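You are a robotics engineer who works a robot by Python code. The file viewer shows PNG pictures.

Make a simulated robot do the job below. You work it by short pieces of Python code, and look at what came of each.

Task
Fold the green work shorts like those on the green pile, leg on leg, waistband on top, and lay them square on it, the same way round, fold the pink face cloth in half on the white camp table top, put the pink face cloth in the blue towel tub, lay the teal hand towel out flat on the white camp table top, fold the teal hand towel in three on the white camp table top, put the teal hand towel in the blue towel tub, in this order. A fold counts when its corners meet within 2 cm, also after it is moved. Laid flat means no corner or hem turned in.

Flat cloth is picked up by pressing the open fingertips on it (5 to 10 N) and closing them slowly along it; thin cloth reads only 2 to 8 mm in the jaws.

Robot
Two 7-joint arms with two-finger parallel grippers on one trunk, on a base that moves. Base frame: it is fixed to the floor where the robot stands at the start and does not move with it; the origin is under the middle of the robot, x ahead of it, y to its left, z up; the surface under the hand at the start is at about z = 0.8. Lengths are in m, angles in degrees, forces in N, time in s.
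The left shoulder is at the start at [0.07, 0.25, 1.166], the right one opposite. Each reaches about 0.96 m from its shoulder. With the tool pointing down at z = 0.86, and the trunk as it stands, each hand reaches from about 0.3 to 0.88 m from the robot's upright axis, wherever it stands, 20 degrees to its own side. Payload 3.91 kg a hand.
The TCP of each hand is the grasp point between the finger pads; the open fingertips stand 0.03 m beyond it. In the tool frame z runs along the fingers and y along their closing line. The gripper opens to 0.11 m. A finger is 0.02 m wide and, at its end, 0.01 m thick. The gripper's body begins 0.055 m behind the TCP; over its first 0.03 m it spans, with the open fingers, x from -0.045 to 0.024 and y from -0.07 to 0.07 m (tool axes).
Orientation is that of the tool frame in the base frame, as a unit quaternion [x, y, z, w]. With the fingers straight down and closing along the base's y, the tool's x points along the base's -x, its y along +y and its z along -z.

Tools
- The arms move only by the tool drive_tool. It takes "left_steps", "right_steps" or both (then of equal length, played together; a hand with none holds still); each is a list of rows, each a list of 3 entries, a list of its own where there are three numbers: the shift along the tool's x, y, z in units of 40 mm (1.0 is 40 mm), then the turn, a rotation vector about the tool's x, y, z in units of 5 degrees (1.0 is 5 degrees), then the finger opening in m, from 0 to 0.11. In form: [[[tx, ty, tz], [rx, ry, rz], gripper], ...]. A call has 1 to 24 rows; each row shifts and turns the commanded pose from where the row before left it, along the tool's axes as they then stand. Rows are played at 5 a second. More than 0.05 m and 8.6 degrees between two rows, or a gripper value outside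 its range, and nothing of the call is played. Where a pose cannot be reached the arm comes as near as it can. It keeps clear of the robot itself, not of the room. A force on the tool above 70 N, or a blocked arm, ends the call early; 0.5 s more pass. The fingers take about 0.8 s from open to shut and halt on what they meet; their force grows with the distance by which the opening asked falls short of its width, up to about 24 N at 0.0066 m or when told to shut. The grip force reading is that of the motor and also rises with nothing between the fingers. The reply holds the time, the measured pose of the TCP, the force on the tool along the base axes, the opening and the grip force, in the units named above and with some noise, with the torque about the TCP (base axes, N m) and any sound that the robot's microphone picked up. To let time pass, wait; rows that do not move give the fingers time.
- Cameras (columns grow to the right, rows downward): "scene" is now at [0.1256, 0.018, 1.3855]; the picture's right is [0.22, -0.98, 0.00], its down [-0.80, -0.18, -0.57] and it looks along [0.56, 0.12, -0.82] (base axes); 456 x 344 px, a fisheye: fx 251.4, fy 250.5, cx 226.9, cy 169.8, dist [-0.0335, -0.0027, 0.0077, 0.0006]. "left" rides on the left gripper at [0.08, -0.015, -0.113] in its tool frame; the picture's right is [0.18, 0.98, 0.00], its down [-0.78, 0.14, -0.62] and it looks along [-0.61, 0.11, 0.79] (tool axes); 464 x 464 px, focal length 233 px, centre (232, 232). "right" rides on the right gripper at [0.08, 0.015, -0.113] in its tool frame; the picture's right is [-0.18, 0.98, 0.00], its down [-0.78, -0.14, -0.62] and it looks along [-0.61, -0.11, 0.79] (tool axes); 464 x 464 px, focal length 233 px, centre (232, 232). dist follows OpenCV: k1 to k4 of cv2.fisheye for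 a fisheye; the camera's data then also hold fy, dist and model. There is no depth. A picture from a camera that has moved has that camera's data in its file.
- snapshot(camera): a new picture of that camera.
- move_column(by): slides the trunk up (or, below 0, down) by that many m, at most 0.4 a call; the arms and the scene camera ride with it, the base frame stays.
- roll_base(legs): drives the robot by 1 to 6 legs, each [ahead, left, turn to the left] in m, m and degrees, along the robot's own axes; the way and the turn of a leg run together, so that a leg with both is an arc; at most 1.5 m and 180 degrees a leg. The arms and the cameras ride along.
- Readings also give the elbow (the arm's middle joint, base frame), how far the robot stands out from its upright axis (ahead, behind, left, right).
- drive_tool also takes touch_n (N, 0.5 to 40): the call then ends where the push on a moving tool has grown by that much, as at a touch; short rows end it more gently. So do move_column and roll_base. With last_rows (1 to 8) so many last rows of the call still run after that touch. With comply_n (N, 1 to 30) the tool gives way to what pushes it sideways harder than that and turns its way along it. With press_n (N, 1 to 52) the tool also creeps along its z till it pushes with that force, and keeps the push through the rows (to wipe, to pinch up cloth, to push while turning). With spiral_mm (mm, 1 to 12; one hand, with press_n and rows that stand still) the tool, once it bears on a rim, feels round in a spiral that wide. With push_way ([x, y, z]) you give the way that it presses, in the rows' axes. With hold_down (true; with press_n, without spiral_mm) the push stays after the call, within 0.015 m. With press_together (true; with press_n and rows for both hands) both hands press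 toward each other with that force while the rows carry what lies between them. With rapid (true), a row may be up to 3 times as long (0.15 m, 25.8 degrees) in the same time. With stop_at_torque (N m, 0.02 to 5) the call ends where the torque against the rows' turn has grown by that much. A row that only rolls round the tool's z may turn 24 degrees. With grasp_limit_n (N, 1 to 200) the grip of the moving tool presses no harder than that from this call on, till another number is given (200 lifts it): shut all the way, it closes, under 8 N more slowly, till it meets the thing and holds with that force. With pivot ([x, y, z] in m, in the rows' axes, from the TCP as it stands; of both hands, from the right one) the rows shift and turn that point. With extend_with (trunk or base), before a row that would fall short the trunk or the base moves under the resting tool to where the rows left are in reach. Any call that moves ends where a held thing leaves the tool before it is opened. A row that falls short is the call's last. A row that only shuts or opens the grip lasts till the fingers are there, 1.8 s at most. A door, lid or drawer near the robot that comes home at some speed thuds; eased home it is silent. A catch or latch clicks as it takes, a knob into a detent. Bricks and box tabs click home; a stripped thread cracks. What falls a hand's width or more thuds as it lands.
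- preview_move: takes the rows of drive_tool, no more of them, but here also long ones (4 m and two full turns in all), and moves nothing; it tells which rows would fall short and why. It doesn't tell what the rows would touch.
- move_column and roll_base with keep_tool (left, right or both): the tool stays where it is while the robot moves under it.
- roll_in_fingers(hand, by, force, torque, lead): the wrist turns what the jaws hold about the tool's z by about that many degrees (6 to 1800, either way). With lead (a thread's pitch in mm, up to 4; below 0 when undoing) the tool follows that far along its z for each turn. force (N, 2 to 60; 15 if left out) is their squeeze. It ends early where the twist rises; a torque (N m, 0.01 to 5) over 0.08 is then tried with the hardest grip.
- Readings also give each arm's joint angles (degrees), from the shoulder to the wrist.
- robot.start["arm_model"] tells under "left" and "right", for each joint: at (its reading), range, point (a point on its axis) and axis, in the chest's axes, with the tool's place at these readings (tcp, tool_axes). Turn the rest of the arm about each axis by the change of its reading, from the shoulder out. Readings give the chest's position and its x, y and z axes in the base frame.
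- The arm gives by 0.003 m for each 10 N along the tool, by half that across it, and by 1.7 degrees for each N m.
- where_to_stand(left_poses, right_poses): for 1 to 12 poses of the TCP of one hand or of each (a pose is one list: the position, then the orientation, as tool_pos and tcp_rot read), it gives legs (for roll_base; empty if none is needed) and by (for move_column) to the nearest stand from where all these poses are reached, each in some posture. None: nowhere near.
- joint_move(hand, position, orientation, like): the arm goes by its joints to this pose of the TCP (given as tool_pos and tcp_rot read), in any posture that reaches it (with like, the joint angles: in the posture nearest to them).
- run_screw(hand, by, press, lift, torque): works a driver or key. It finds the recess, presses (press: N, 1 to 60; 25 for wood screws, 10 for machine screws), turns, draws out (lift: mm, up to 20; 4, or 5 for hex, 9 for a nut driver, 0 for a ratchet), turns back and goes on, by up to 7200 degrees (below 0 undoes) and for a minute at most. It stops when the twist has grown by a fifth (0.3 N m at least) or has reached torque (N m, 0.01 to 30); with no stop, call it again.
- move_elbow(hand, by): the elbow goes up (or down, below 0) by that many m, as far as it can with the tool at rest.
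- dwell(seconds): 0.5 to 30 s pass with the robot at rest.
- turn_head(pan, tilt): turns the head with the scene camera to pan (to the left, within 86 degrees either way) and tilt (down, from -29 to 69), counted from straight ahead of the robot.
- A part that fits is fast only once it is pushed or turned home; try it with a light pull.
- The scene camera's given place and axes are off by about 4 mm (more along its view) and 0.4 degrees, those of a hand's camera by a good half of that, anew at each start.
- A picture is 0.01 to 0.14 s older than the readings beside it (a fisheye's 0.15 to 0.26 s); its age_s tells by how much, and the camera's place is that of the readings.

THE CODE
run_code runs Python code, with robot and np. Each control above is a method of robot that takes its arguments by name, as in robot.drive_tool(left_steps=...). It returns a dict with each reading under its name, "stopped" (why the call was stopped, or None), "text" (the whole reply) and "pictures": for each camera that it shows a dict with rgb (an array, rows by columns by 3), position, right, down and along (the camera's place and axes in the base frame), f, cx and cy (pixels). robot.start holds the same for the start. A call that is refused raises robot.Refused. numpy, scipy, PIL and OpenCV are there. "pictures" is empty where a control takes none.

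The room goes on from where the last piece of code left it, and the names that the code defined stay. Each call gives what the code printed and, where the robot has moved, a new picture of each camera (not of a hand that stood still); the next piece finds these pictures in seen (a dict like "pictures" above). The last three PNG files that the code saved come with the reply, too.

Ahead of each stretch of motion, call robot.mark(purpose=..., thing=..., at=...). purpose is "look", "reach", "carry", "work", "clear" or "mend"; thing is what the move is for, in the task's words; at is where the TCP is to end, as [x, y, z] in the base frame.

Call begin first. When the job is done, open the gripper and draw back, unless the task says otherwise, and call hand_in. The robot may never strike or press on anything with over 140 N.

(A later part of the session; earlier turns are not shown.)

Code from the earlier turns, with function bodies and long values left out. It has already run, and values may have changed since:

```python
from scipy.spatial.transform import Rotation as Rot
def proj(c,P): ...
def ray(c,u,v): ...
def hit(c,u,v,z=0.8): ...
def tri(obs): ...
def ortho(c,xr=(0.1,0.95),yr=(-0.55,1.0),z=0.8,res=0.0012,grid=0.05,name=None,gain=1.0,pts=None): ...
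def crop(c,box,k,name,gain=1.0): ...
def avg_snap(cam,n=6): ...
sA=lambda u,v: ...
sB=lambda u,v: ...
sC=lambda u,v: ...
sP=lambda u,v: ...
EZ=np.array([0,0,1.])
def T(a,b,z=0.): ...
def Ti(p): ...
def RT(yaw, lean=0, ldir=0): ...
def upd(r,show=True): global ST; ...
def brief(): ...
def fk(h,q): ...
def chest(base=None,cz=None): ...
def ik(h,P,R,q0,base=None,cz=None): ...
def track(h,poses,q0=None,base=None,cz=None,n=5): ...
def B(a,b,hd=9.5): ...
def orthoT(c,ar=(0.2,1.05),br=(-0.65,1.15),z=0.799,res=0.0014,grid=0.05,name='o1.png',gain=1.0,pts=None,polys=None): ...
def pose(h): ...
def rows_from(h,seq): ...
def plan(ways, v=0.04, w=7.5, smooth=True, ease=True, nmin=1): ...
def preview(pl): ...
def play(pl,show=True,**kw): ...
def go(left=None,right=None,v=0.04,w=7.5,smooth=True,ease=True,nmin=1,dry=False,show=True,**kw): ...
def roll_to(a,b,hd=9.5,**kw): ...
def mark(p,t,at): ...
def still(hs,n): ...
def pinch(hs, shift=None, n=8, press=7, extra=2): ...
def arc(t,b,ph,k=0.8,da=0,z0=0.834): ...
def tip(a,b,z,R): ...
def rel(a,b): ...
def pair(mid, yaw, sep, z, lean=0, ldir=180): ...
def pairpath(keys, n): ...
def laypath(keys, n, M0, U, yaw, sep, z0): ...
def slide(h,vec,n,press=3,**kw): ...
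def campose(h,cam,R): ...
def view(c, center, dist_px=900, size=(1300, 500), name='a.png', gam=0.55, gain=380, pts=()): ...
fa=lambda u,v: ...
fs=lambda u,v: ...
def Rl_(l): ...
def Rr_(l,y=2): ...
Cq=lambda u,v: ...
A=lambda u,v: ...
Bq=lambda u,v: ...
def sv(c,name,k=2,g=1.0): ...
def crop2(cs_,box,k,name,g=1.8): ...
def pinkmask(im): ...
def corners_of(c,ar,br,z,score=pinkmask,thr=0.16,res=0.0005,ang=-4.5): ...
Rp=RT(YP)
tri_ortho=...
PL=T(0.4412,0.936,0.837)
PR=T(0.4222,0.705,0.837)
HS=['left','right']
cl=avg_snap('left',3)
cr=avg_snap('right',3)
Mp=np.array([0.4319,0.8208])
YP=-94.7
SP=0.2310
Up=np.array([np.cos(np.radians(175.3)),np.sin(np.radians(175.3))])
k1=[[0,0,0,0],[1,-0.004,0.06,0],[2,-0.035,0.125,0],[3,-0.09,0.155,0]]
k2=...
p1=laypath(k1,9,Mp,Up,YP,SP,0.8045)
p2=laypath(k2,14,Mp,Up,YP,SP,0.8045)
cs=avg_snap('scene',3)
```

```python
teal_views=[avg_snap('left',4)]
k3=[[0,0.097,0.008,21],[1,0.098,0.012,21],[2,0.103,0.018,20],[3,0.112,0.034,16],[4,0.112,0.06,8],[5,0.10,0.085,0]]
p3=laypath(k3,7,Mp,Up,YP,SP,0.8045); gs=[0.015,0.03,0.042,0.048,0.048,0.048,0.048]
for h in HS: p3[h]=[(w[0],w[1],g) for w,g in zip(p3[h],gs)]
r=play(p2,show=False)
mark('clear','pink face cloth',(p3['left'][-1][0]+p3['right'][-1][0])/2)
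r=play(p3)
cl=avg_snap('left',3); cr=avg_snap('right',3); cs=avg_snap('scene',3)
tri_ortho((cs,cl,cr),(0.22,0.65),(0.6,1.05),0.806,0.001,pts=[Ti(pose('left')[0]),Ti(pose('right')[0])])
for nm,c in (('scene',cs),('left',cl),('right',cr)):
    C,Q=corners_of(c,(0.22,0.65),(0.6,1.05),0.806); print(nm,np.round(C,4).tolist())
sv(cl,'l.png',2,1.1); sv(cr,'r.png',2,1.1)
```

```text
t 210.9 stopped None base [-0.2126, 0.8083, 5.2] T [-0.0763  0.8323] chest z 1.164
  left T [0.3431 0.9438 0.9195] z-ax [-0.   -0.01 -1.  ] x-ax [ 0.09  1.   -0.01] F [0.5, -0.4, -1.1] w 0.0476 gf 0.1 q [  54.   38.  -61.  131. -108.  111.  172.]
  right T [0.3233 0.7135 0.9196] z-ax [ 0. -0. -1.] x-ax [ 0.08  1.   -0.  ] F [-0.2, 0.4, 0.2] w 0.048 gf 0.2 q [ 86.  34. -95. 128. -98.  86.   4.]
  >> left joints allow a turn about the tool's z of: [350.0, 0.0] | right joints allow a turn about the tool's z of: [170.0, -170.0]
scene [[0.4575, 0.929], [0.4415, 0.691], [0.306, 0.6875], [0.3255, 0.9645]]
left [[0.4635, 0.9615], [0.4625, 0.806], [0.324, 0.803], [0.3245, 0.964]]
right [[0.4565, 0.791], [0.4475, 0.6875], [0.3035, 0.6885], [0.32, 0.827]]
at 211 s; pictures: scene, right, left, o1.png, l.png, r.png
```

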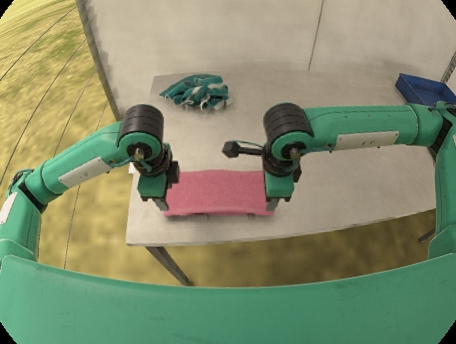

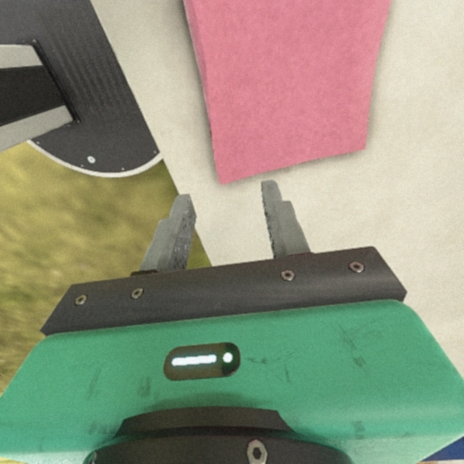

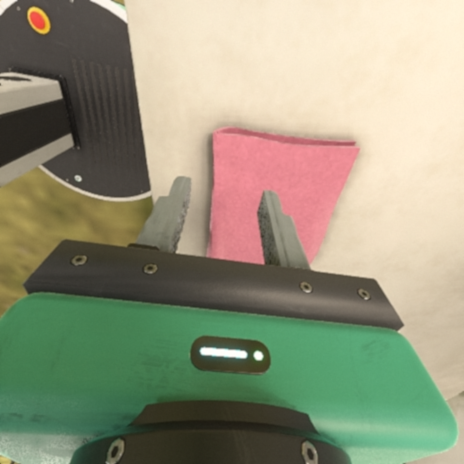

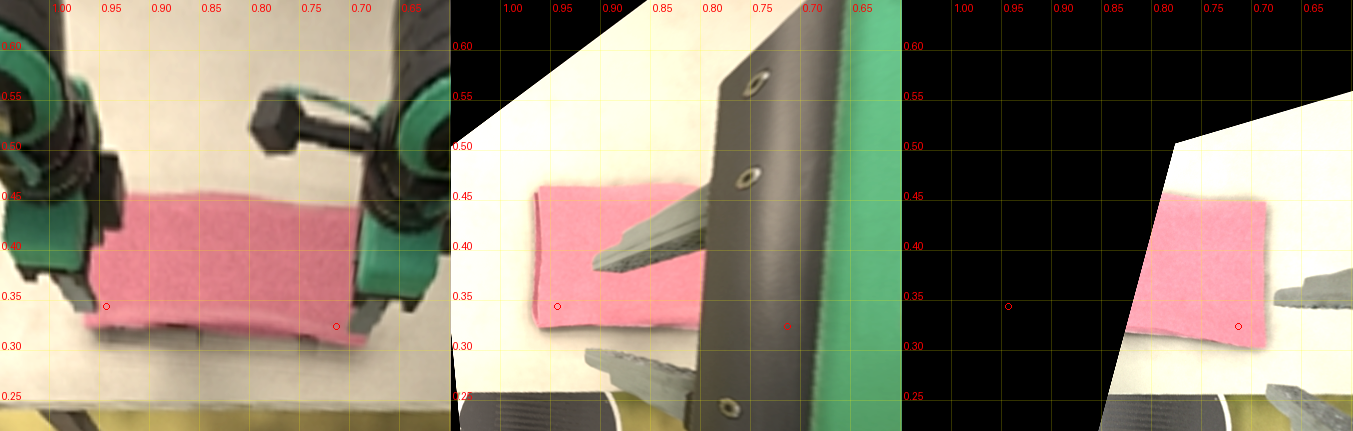

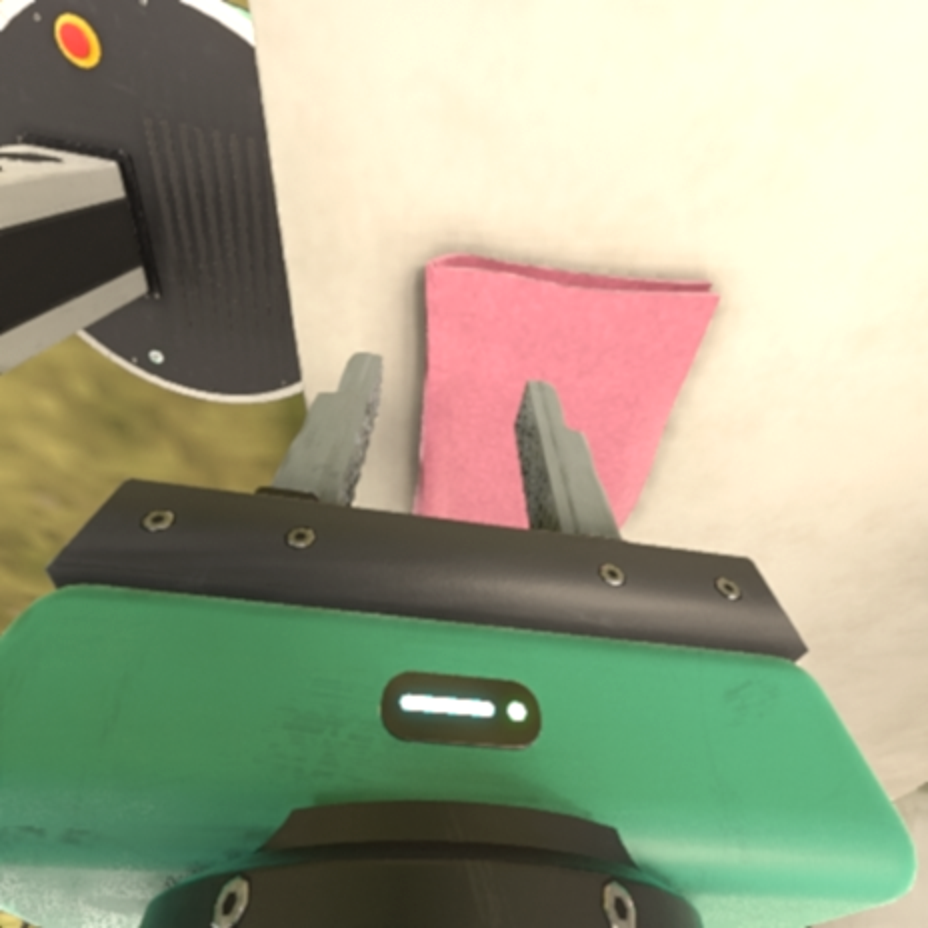

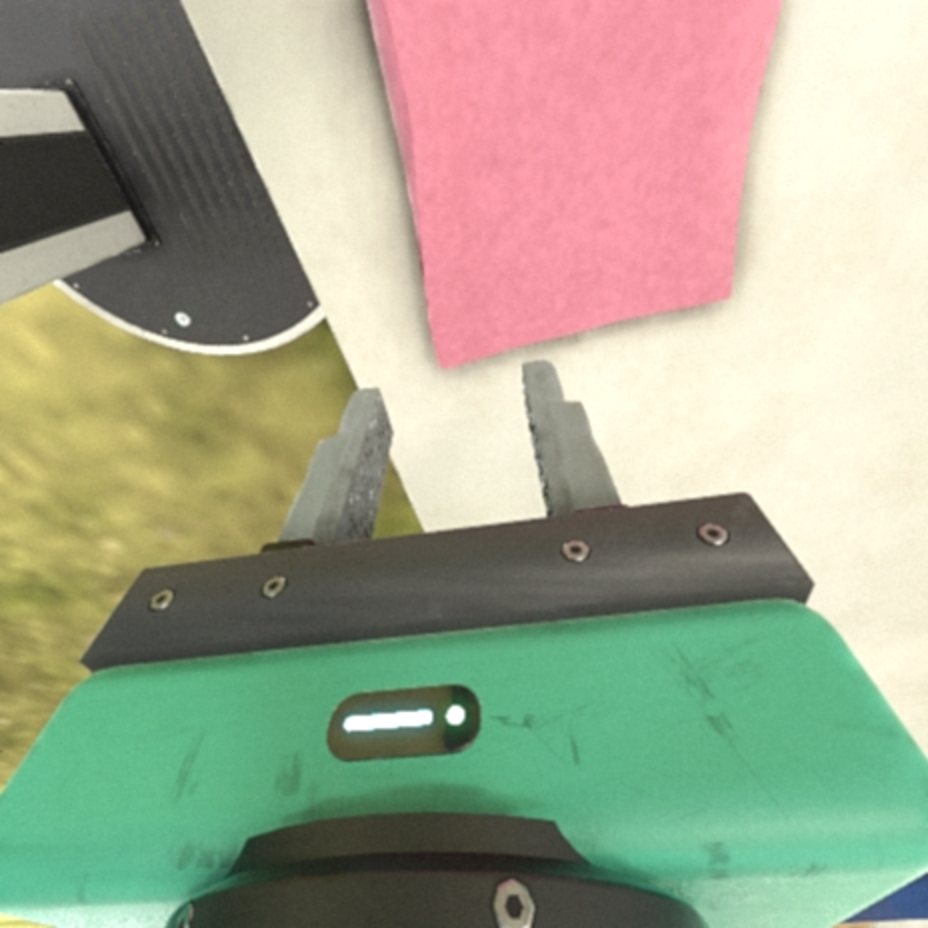

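```python
Rq=RT(-184.4)
eb=np.array([np.sin(np.radians(4.4)),np.cos(np.radians(4.4))]); ea=np.array([eb[1],-eb[0]])
QL=np.array([0.3245,0.9635])+ea*0.0145-eb*0.031; QR=np.array([0.3035,0.6885])+ea*0.0155+eb*0.031
print(QL,QR)
mark('reach','pink face cloth',T(*((QL+QR)/2),0.838))
wl=[(T(*QL,0.862),Rq,0.042)]; wr=[(T(*QR,0.862),Rq,0.042)]
p=go(left=wl,right=wr,dry=True); print(p['text'][:300])
s=Rot.from_euler('z',0); 
print(preview({'left':[(T(*(QL-eb*0.017),0.838),Rq,0.0)],'right':[(T(*(QR+eb*0.017),0.838),Rq,0.0)]})['text'][:300])
if 'every row' in p['text']:
    go(left=wl,right=wr)
    cl=avg_snap('left',3); cr=avg_snap('right',3); cs=avg_snap('scene',3)
    tri_ortho((cs,cl,cr),(0.22,0.55),(0.6,1.05),0.808,0.001,pts=[Ti(pose('left')[0]),Ti(pose('right')[0])],gain=1.0)
```

```text
[0.3366 0.9315] [0.3213 0.7182]
rows 13 every row is in reach
every row is in reach
rows 1 every row is in reach
every row is in reach
t 213.9 stopped None base [-0.2126, 0.8083, 5.2] T [-0.0763  0.8323] chest z 1.1627
  left T [0.3357 0.9324 0.8613] z-ax [ 0.    0.01 -1.  ] x-ax [ 1.   -0.08  0.  ] F [0.9, -0.1, 0.0] w 0.0417 gf 0.0 q [  64.   41.  -82.  129. -111.   95.   87.]
  right T [0.3208 0.7187 0.861 ] z-ax [-0.  0. -1.] x-ax [ 1.   -0.08 -0.  ] F [-0.1, 0.1, 0.5] w 0.0417 gf 0.1 q [  75.   34.  -94.  126. -107.   88.   93.]
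  >> left joints allow a turn about the tool's z of: [260.0, -90.0] | right joints allow a turn about the tool's z of: [80.0, -270.0]
at 214 s; pictures: scene, right, left, o1.png
```

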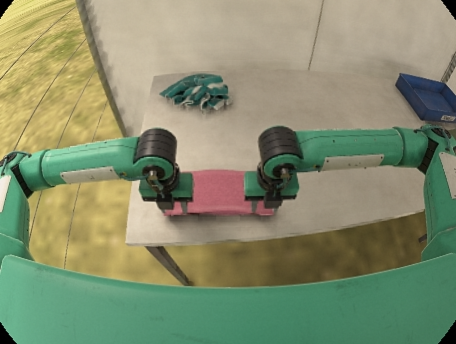

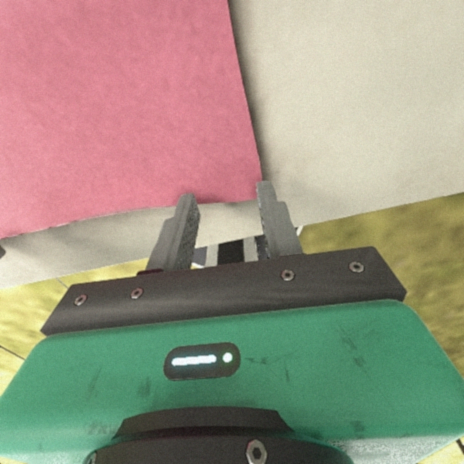

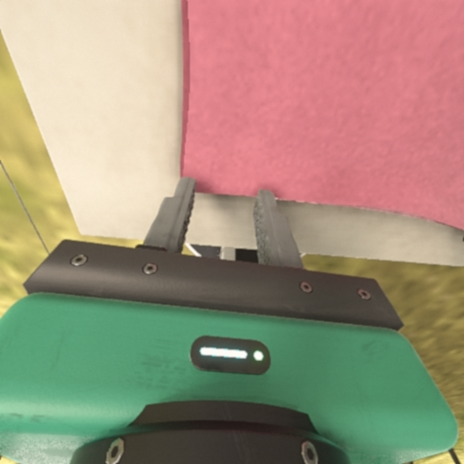

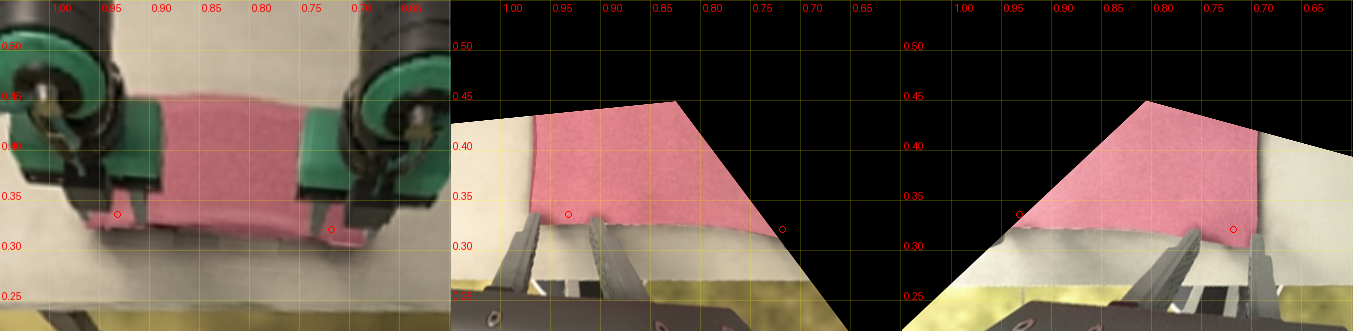

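```python
QL=np.array([0.3405,0.9335]); QR=np.array([0.3265,0.7225])
go(left=[(T(*QL,0.841),Rq,0.042)],right=[(T(*QR,0.841),Rq,0.042)],v=0.02,show=False)
r=upd(robot.drive_tool(**still(HS,4),press_n=7))
r=pinch(HS,shift={'left':-T(*eb)*0.0175,'right':T(*eb)*0.0175},n=7,press=7)
cl=avg_snap('left',3); cr=avg_snap('right',3); cs=avg_snap('scene',3)
crop2([cs],(130,120,320,250),5,'a.png',1.3)
```

```text
t 215.8 stopped None base [-0.2126, 0.8083, 5.2] T [-0.0763  0.8323] chest z 1.1642
  left T [0.34   0.9332 0.8439] z-ax [-0.   -0.01 -1.  ] x-ax [ 1.   -0.07 -0.  ] F [1.2, -0.8, 7.6] w 0.0417 gf 0.5 q [  62.   41.  -83.  128. -113.   93.   85.]
  right T [0.3261 0.7224 0.8388] z-ax [ 0.  0. -1.] x-ax [ 1.   -0.08  0.  ] F [0.8, 0.7, 4.1] w 0.0421 gf 0.5 q [  73.   33.  -96.  124. -110.   86.   92.]
  >> left joints allow a turn about the tool's z of: [260.0, -100.0] | right joints allow a turn about the tool's z of: [90.0, -270.0]
t 217.8 stopped None base [-0.2126, 0.8083, 5.2] T [-0.0763  0.8323] chest z 1.1642
  left T [0.3389 0.9164 0.8369] z-ax [-0. -0. -1.] x-ax [ 1.   -0.07 -0.  ] F [-0.7, 1.4, 5.5] w 0.0039 gf 6.2 q [  62.   38.  -84.  126. -114.   94.   86.]
  right T [0.3272 0.739  0.8378] z-ax [ 0. -0. -1.] x-ax [ 1.   -0.08  0.  ] F [0.2, -1.4, 6.5] w 0.0039 gf 8.8 q [  73.   30.  -96.  122. -110.   86.   93.]
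  >> left joints allow a turn about the tool's z of: [270.0, -100.0] | right joints allow a turn about the tool's z of: [90.0, -270.0]
at 218 s; pictures: scene, right, left, a.png
```

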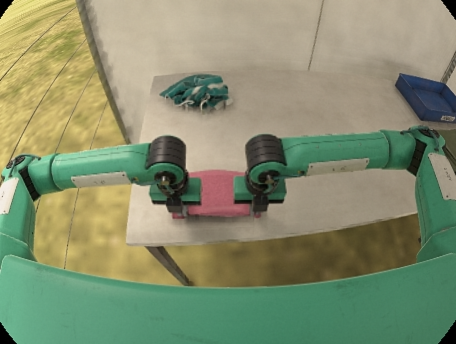

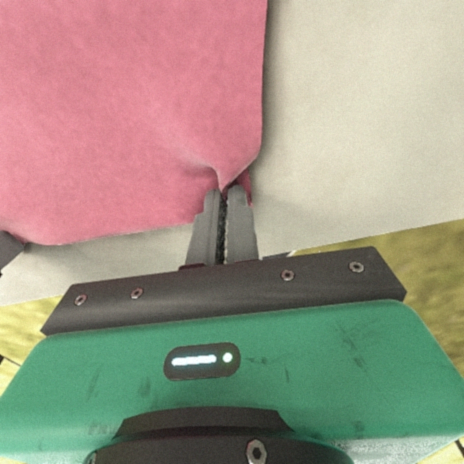

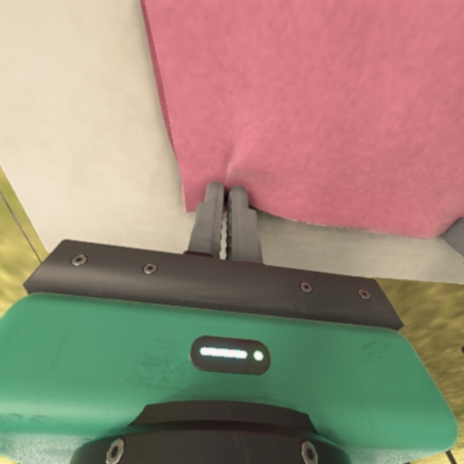

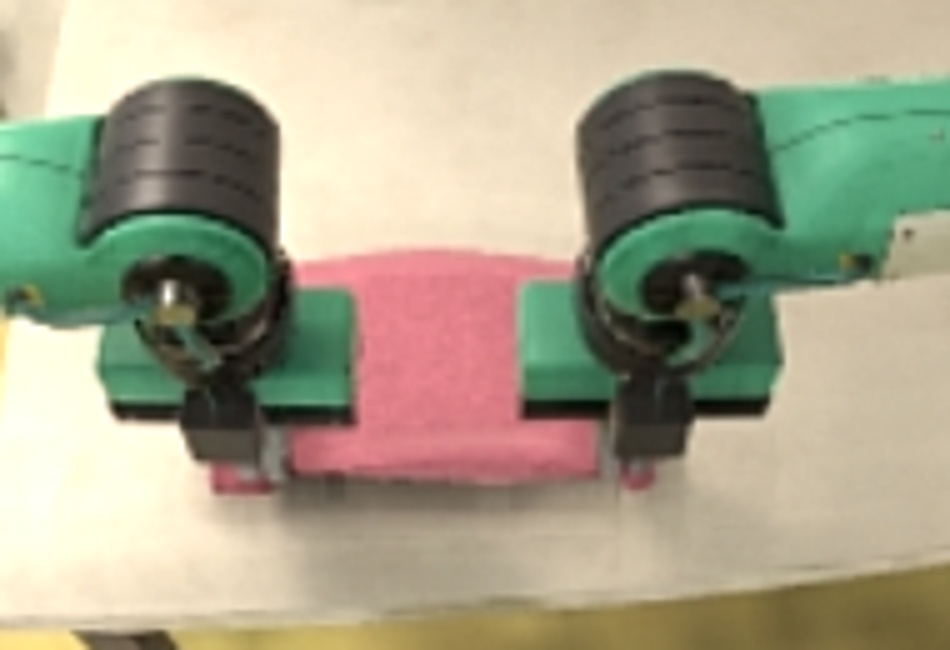

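```python
r=upd(robot.drive_tool(**still(HS,1)))
cl=avg_snap('left',4); cr=avg_snap('right',4)
crop2([cl,cr],(150,120,310,270),4,'a.png',1.3)
```

```text
t 218.1 stopped None base [-0.2126, 0.8083, 5.2] T [-0.0763  0.8323] chest z 1.1642
  left T [0.3389 0.9164 0.8369] z-ax [-0. -0. -1.] x-ax [ 1.   -0.07 -0.  ] F [-0.7, 1.4, 5.5] w 0.0039 gf 6.2 q [  62.   38.  -84.  126. -114.   94.   86.]
  right T [0.3272 0.739  0.8378] z-ax [ 0. -0. -1.] x-ax [ 1.   -0.08  0.  ] F [0.4, -1.7, 6.5] w 0.0039 gf 8.2 q [  73.   30.  -96.  122. -110.   86.   93.]
  >> left joints allow a turn about the tool's z of: [270.0, -100.0] | right joints allow a turn about the tool's z of: [90.0, -270.0]
at 218 s; pictures: scene, a.png
```

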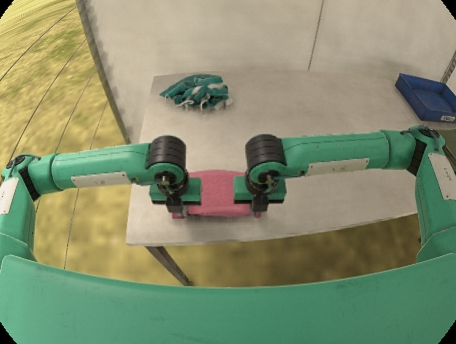

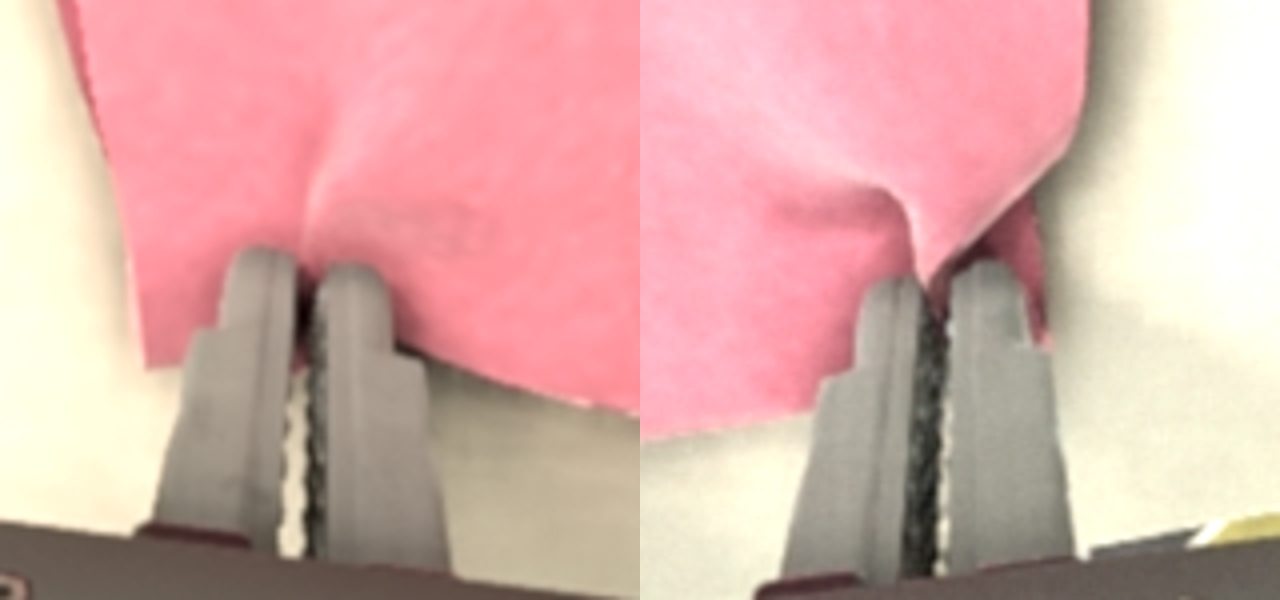

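```python
PL,_=pose('left'); PR,_=pose('right')
mark('carry','pink face cloth',T(0.74,-0.34,0.85))
d=T(*ea)*0.008+EZ*0.042
go(left=[(PL+d,Rq,0)],right=[(PR+d,Rq,0)],v=0.015)
cl=avg_snap('left',3); cr=avg_snap('right',3); cs=avg_snap('scene',3)
crop2([cl,cr],(150,120,310,270),4,'a.png',1.3); crop2([cs],(130,120,320,250),5,'b.png',1.3)
```

```text
t 219.3 stopped None base [-0.2126, 0.8083, 5.2] T [-0.0763  0.8323] chest z 1.1643
  left T [0.3468 0.9148 0.8764] z-ax [ 0.  0. -1.] x-ax [ 1.   -0.07  0.  ] F [0.3, -0.4, -1.1] w 0.0035 gf 5.4 q [  66.   38.  -81.  127. -109.   97.   87.]
  right T [0.3353 0.7385 0.8779] z-ax [ 0.  0. -1.] x-ax [ 1.   -0.08  0.  ] F [0.1, 0.2, 0.2] w 0.0035 gf 7.7 q [  76.   30.  -92.  123. -105.   89.   93.]
  >> left joints allow a turn about the tool's z of: [260.0, -90.0] | right joints allow a turn about the tool's z of: [80.0, -270.0]
at 219 s; pictures: scene, right, left, a.png, b.png
```

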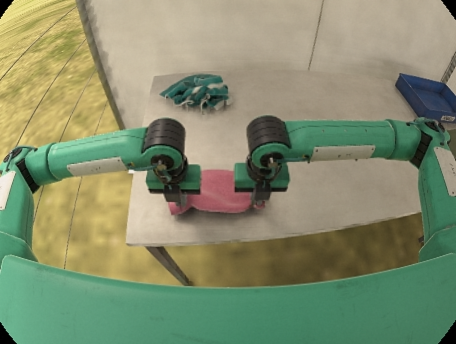

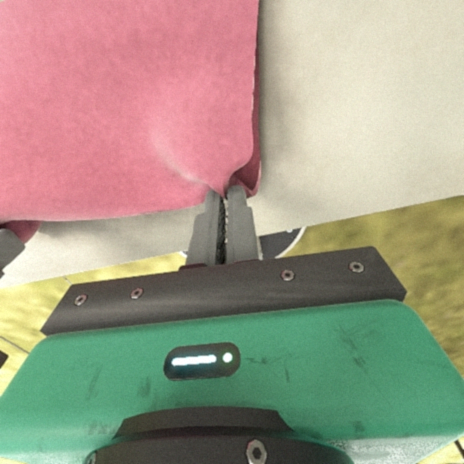

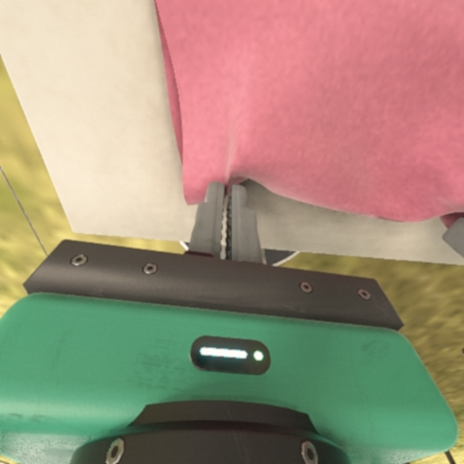

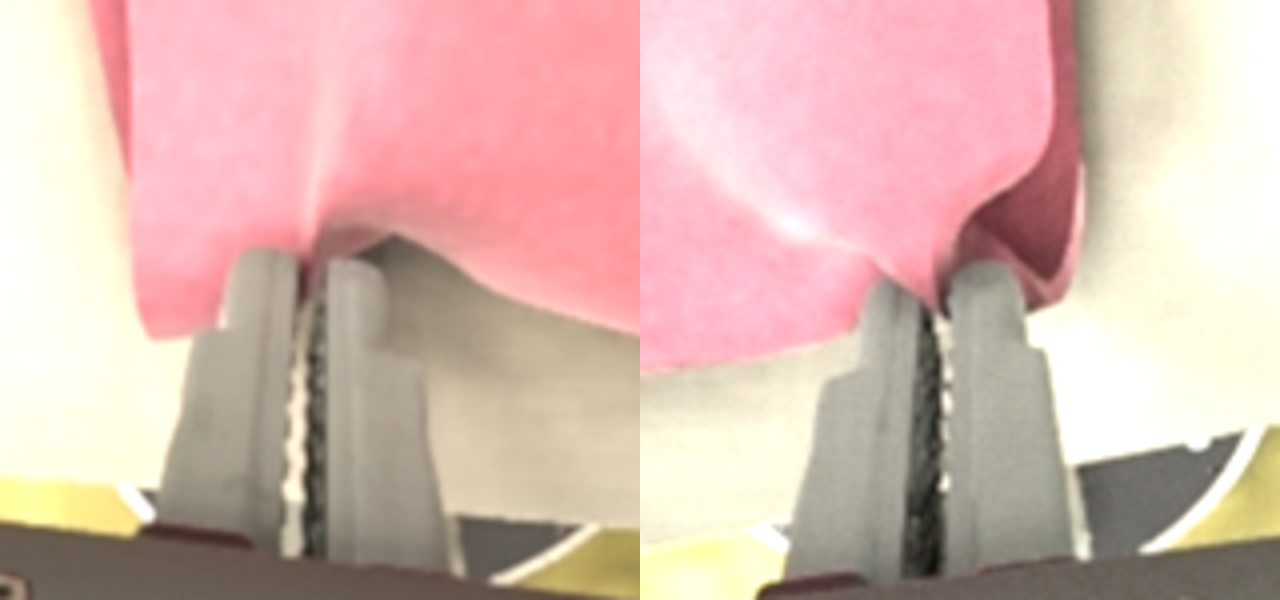

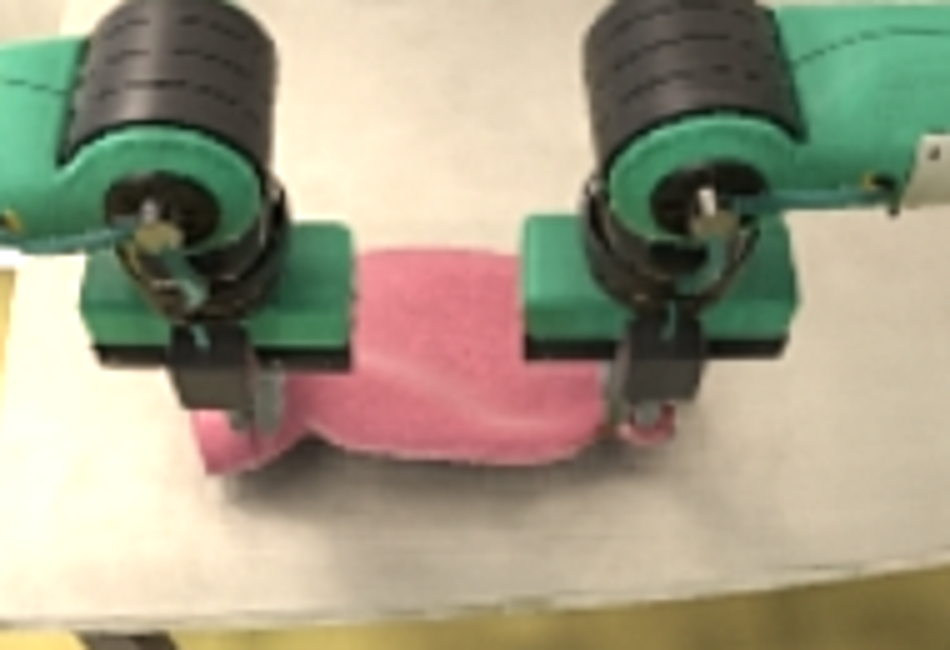

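```python
mark('mend','pink face cloth',(PL+PR)/2)
e3=T(*eb)
wl=[(PL+EZ*0.003,Rq,0.0),(PL+EZ*0.003+e3*0.015,Rq,0.036)]; wr=[(PR+EZ*0.002,Rq,0.0),(PR+EZ*0.002-e3*0.015,Rq,0.036)]
p=plan({'left':wl[:1],'right':wr[:1]},v=0.015); q=[]
for h,w in (('left',wl),('right',wr)):
    for t in (0.0,0.25,0.5,0.75,1.0): p[h].append((w[0][0]*(1-t)+w[1][0]*t,Rq,0.036*t))
RsL=RT(-97,4,-4.4); RsR=RT(-94.4,4,-4.4)
SL=tip(0.342,0.939,0.84,RsL); SR=tip(0.324,0.715,0.84,RsR)
play(p,show=False)
wl=[(pose('left')[0]+EZ*0.022,Rq,0.04),(SL,RsL,0.044)]; wr=[(pose('right')[0]+EZ*0.022,Rq,0.04),(SR,RsR,0.044)]
pv=go(left=wl,right=wr,dry=True); print(pv['text'][:300])
if 'every row' in pv['text']:
    go(left=wl,right=wr)
    cl=avg_snap('left',3); cr=avg_snap('right',3); cs=avg_snap('scene',3)
    tri_ortho((cs,cl,cr),(0.22,0.55),(0.6,1.05),0.806,0.001,pts=[Ti(pose('left')[0]),Ti(pose('right')[0])],gain=1.0)
```

```text
rows 14 every row is in reach
every row is in reach
t 224.9 stopped None base [-0.2126, 0.8083, 5.2] T [-0.0763  0.8323] chest z 1.1618
  left T [0.3394 0.9392 0.8694] z-ax [ 0.08 -0.   -1.  ] x-ax [0.12 0.99 0.01] F [0.6, -0.2, -0.7] w 0.0429 gf 0.1 q [  54.   40.  -71.  132. -118.  103.  171.]
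  right T [0.322  0.7142 0.8686] z-ax [ 0.07 -0.01 -1.  ] x-ax [ 0.07  1.   -0.  ] F [0.0, 0.2, 0.5] w 0.0433 gf 0.0 q [  84.   33. -103.  128. -108.   81.    7.]
  >> left joints allow a turn about the tool's z of: [360.0, -10.0] | right joints allow a turn about the tool's z of: [180.0, -180.0]
at 225 s; pictures: scene, right, left, o1.png
```

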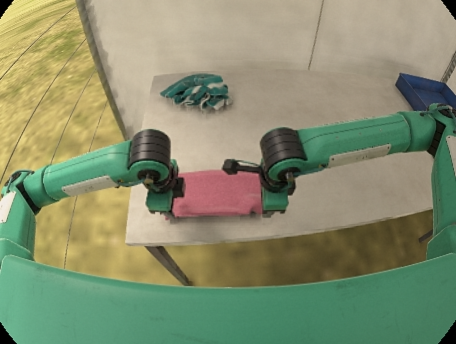

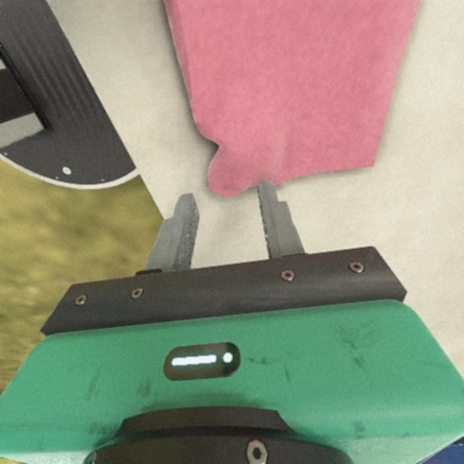

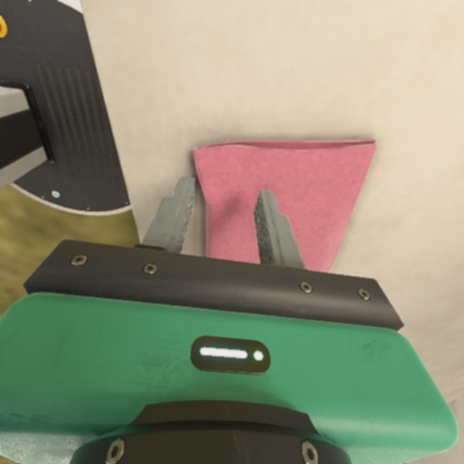

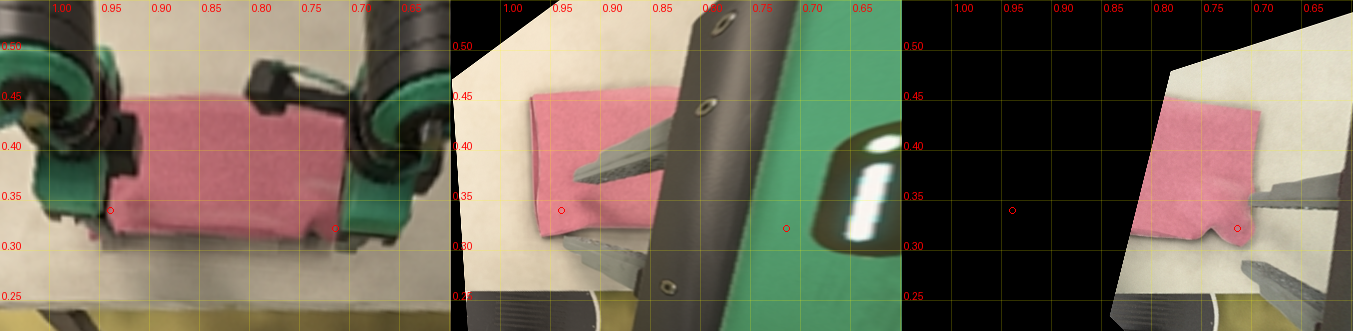

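```python
crop2([cl,cr],(150,90,310,240),4,'a.png',1.15); crop2([cs],(150,160,300,235),8,'b.png',1.3)
```

```text
at 225 s; pictures: a.png, b.png
```

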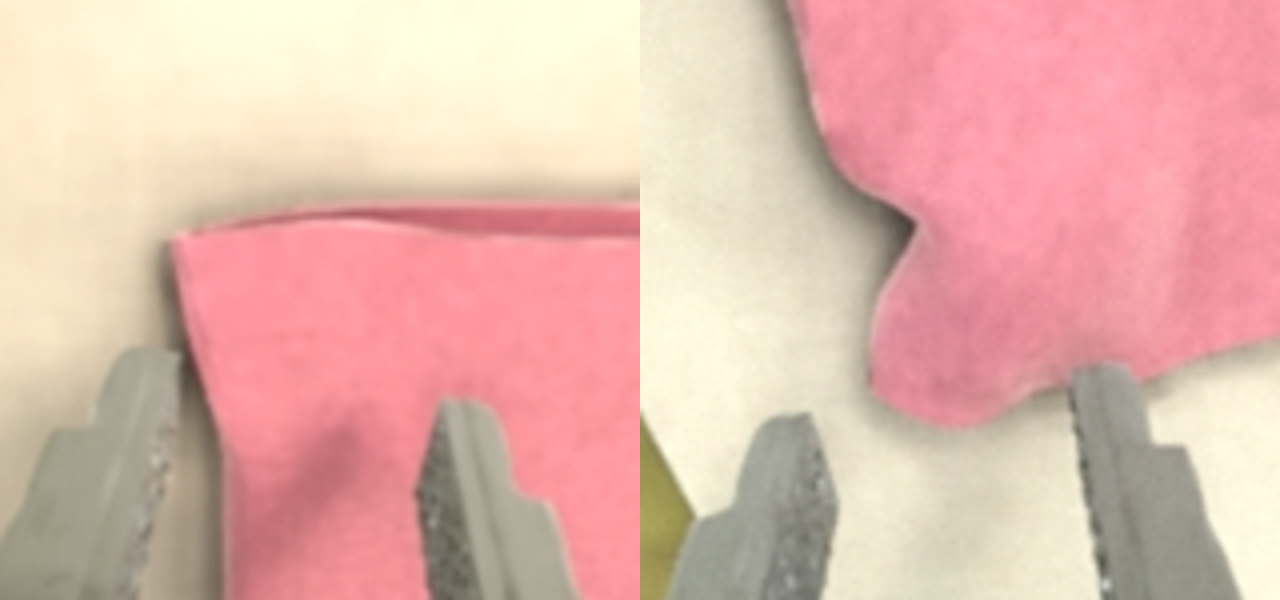

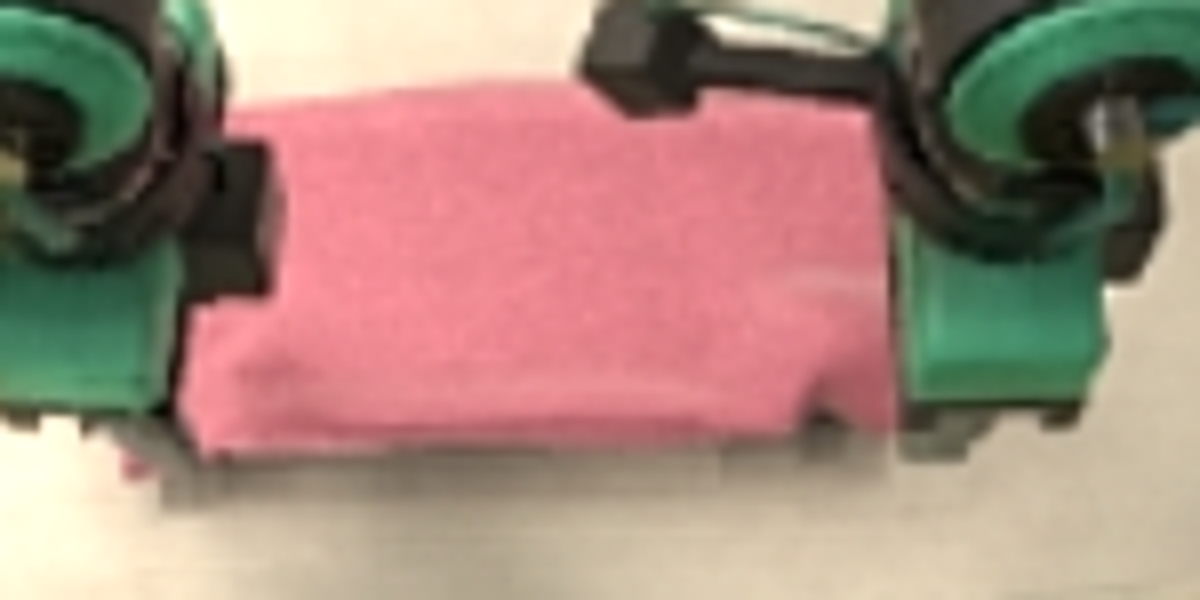

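```python
mark('reach','pink face cloth',T(0.35,0.828,0.838))
SL=tip(0.337,0.940,0.811,RsL); SR=tip(0.324,0.719,0.811,RsR)
go(left=[(SL,RsL,0.047)],right=[(SR,RsR,0.047)],v=0.015,show=False)
r=upd(robot.drive_tool(**still(HS,5),press_n=7))
r=pinch(HS,shift={'left':T(*ea)*0.019,'right':T(*ea)*0.019},n=9,press=7)
cl=avg_snap('left',3); cr=avg_snap('right',3); cs=avg_snap('scene',3)
crop2([cl,cr],(150,110,310,260),4,'a.png',1.15); crop2([cs],(150,160,300,235),8,'b.png',1.3)
```

```text
t 227.7 stopped None base [-0.2127, 0.8083, 5.2] T [-0.0764  0.8323] chest z 1.1648
  left T [0.3359 0.9403 0.8349] z-ax [ 0.07 -0.   -1.  ] x-ax [0.12 0.99 0.01] F [1.1, 0.5, 5.7] w 0.046 gf 0.8 q [  51.   41.  -74.  130. -123.   99.  170.]
  right T [0.322  0.7198 0.8358] z-ax [ 0.08 -0.01 -1.  ] x-ax [ 0.08  1.   -0.  ] F [-0.3, 0.1, 4.2] w 0.046 gf 0.0 q [  81.   32. -105.  126. -113.   79.    8.]
  >> left joints allow a turn about the tool's z of: [360.0, -10.0] | right joints allow a turn about the tool's z of: [180.0, -190.0]
t 230.3 stopped None base [-0.2126, 0.8083, 5.2] T [-0.0763  0.8323] chest z 1.1647
  left T [0.3544 0.9386 0.8366] z-ax [ 0.07 -0.01 -1.  ] x-ax [0.12 0.99 0.  ] F [-1.5, -1.2, 6.0] w 0.0101 gf 20.9 q [  52.   41.  -73.  127. -122.   98.  167.]
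  right T [0.3406 0.7181 0.8368] z-ax [ 0.07 -0.   -1.  ] x-ax [0.08 1.   0.  ] F [-1.6, -0.3, 7.2] w 0.0066 gf 15.9 q [  81.   32. -104.  123. -111.   78.    5.]
  >> left joints allow a turn about the tool's z of: [360.0, -20.0] | right joints allow a turn about the tool's z of: [190.0, -180.0]
at 230 s; pictures: scene, right, left, a.png, b.png
```

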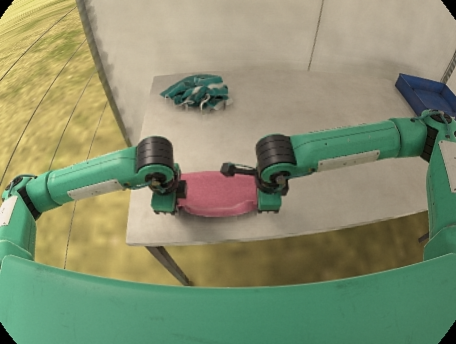

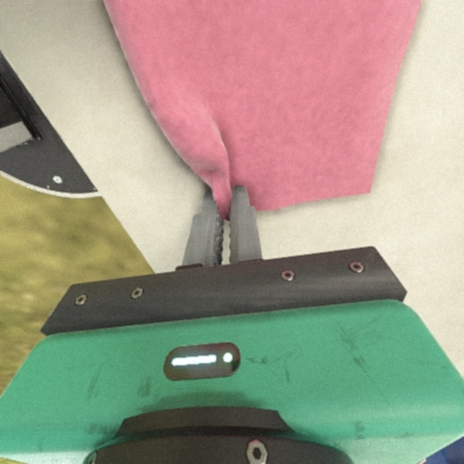

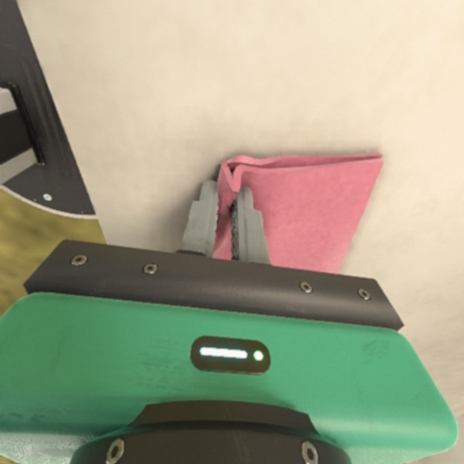

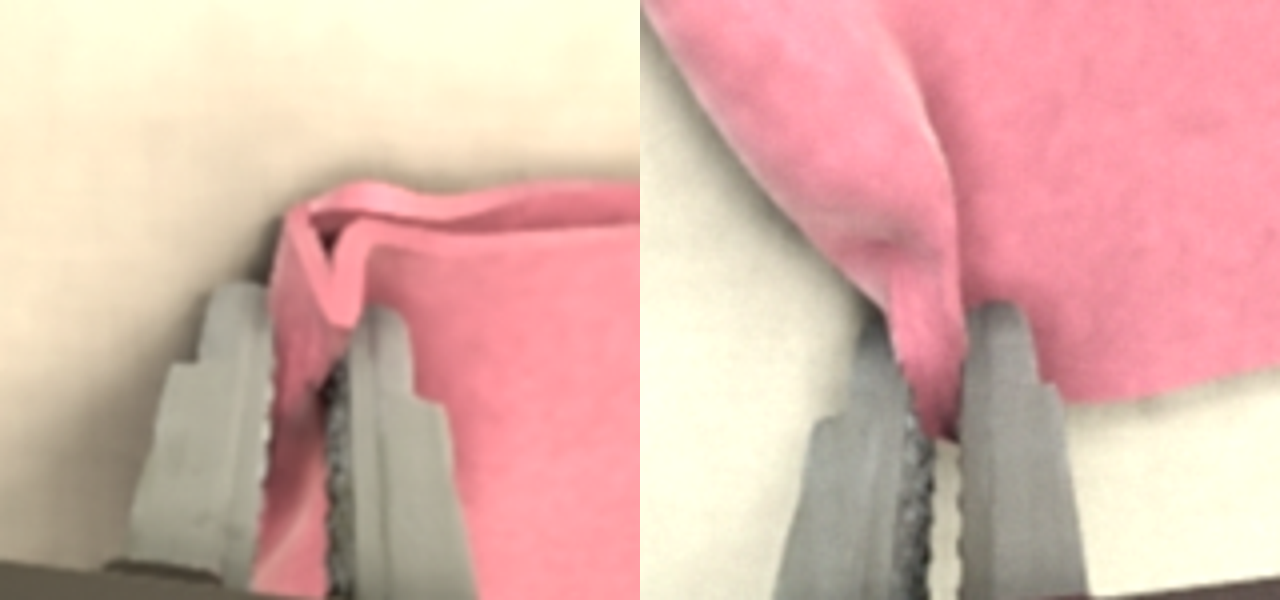

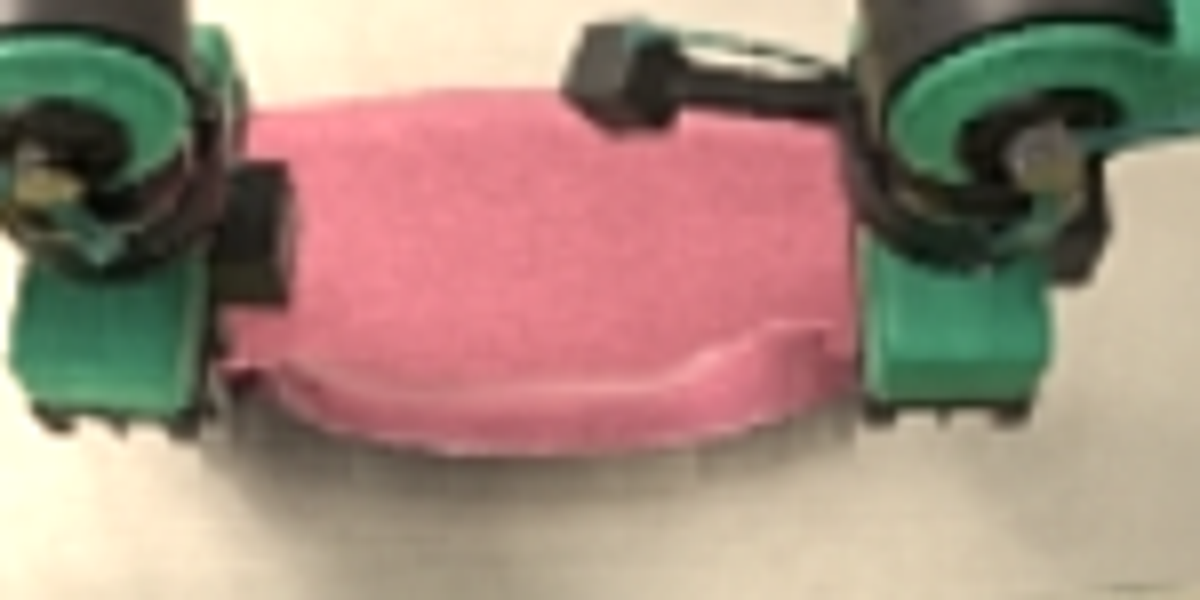

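```python
mark('carry','pink face cloth',T(0.72,-0.343,0.845))
tl=Ti(pose('left')[0]+pose('left')[1].apply([0,0,0.03])); tr=Ti(pose('right')[0]+pose('right')[1].apply([0,0,0.03])); print(tl,tr)
def lift_pts(t0,yaw,db):
    out=[]
    for da,dz,l in ((0.015,0.045,2),(0.07,0.12,0),(0.11,0.205,0)):
        R=RT(yaw,l,-4.4); out.append((tip(t0[0]+da,t0[1]-da*0.07+db,t0[2]+dz,R),R,0.0))
    return out
go(left=lift_pts(tl,-96,0.0005),right=lift_pts(tr,-94,-0.0005),v=0.035)
cl=avg_snap('left',2); cr=avg_snap('right',2); cs=avg_snap('scene',2)
crop2([cl,cr],(150,90,310,260),4,'a.png',1.15); crop2([cs],(140,70,310,190),7,'b.png',1.3)
```

```text
[0.3564 0.9384 0.8067] [0.3426 0.7181 0.8069]
t 232.4 stopped None base [-0.2127, 0.8083, 5.2] T [-0.0764  0.8323] chest z 1.1638
  left T [0.4677 0.9328 1.0385] z-ax [-0. -0. -1.] x-ax [ 0.1   0.99 -0.  ] F [0.6, -0.1, -1.0] w 0.0097 gf 20.5 q [ 89.  38. -79. 110. -87. 100. 161.]
  right T [0.4533 0.7109 1.0394] z-ax [ 0. -0. -1.] x-ax [ 0.07  1.   -0.  ] F [-0.2, 0.3, 0.3] w 0.0066 gf 15.0 q [ 98.  30. -90. 106. -82.  92. -15.]
  >> left joints allow a turn about the tool's z of: [330.0, -10.0] | right joints allow a turn about the tool's z of: [190.0, -150.0]
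at 233 s; pictures: scene, right, left, a.png, b.png
```

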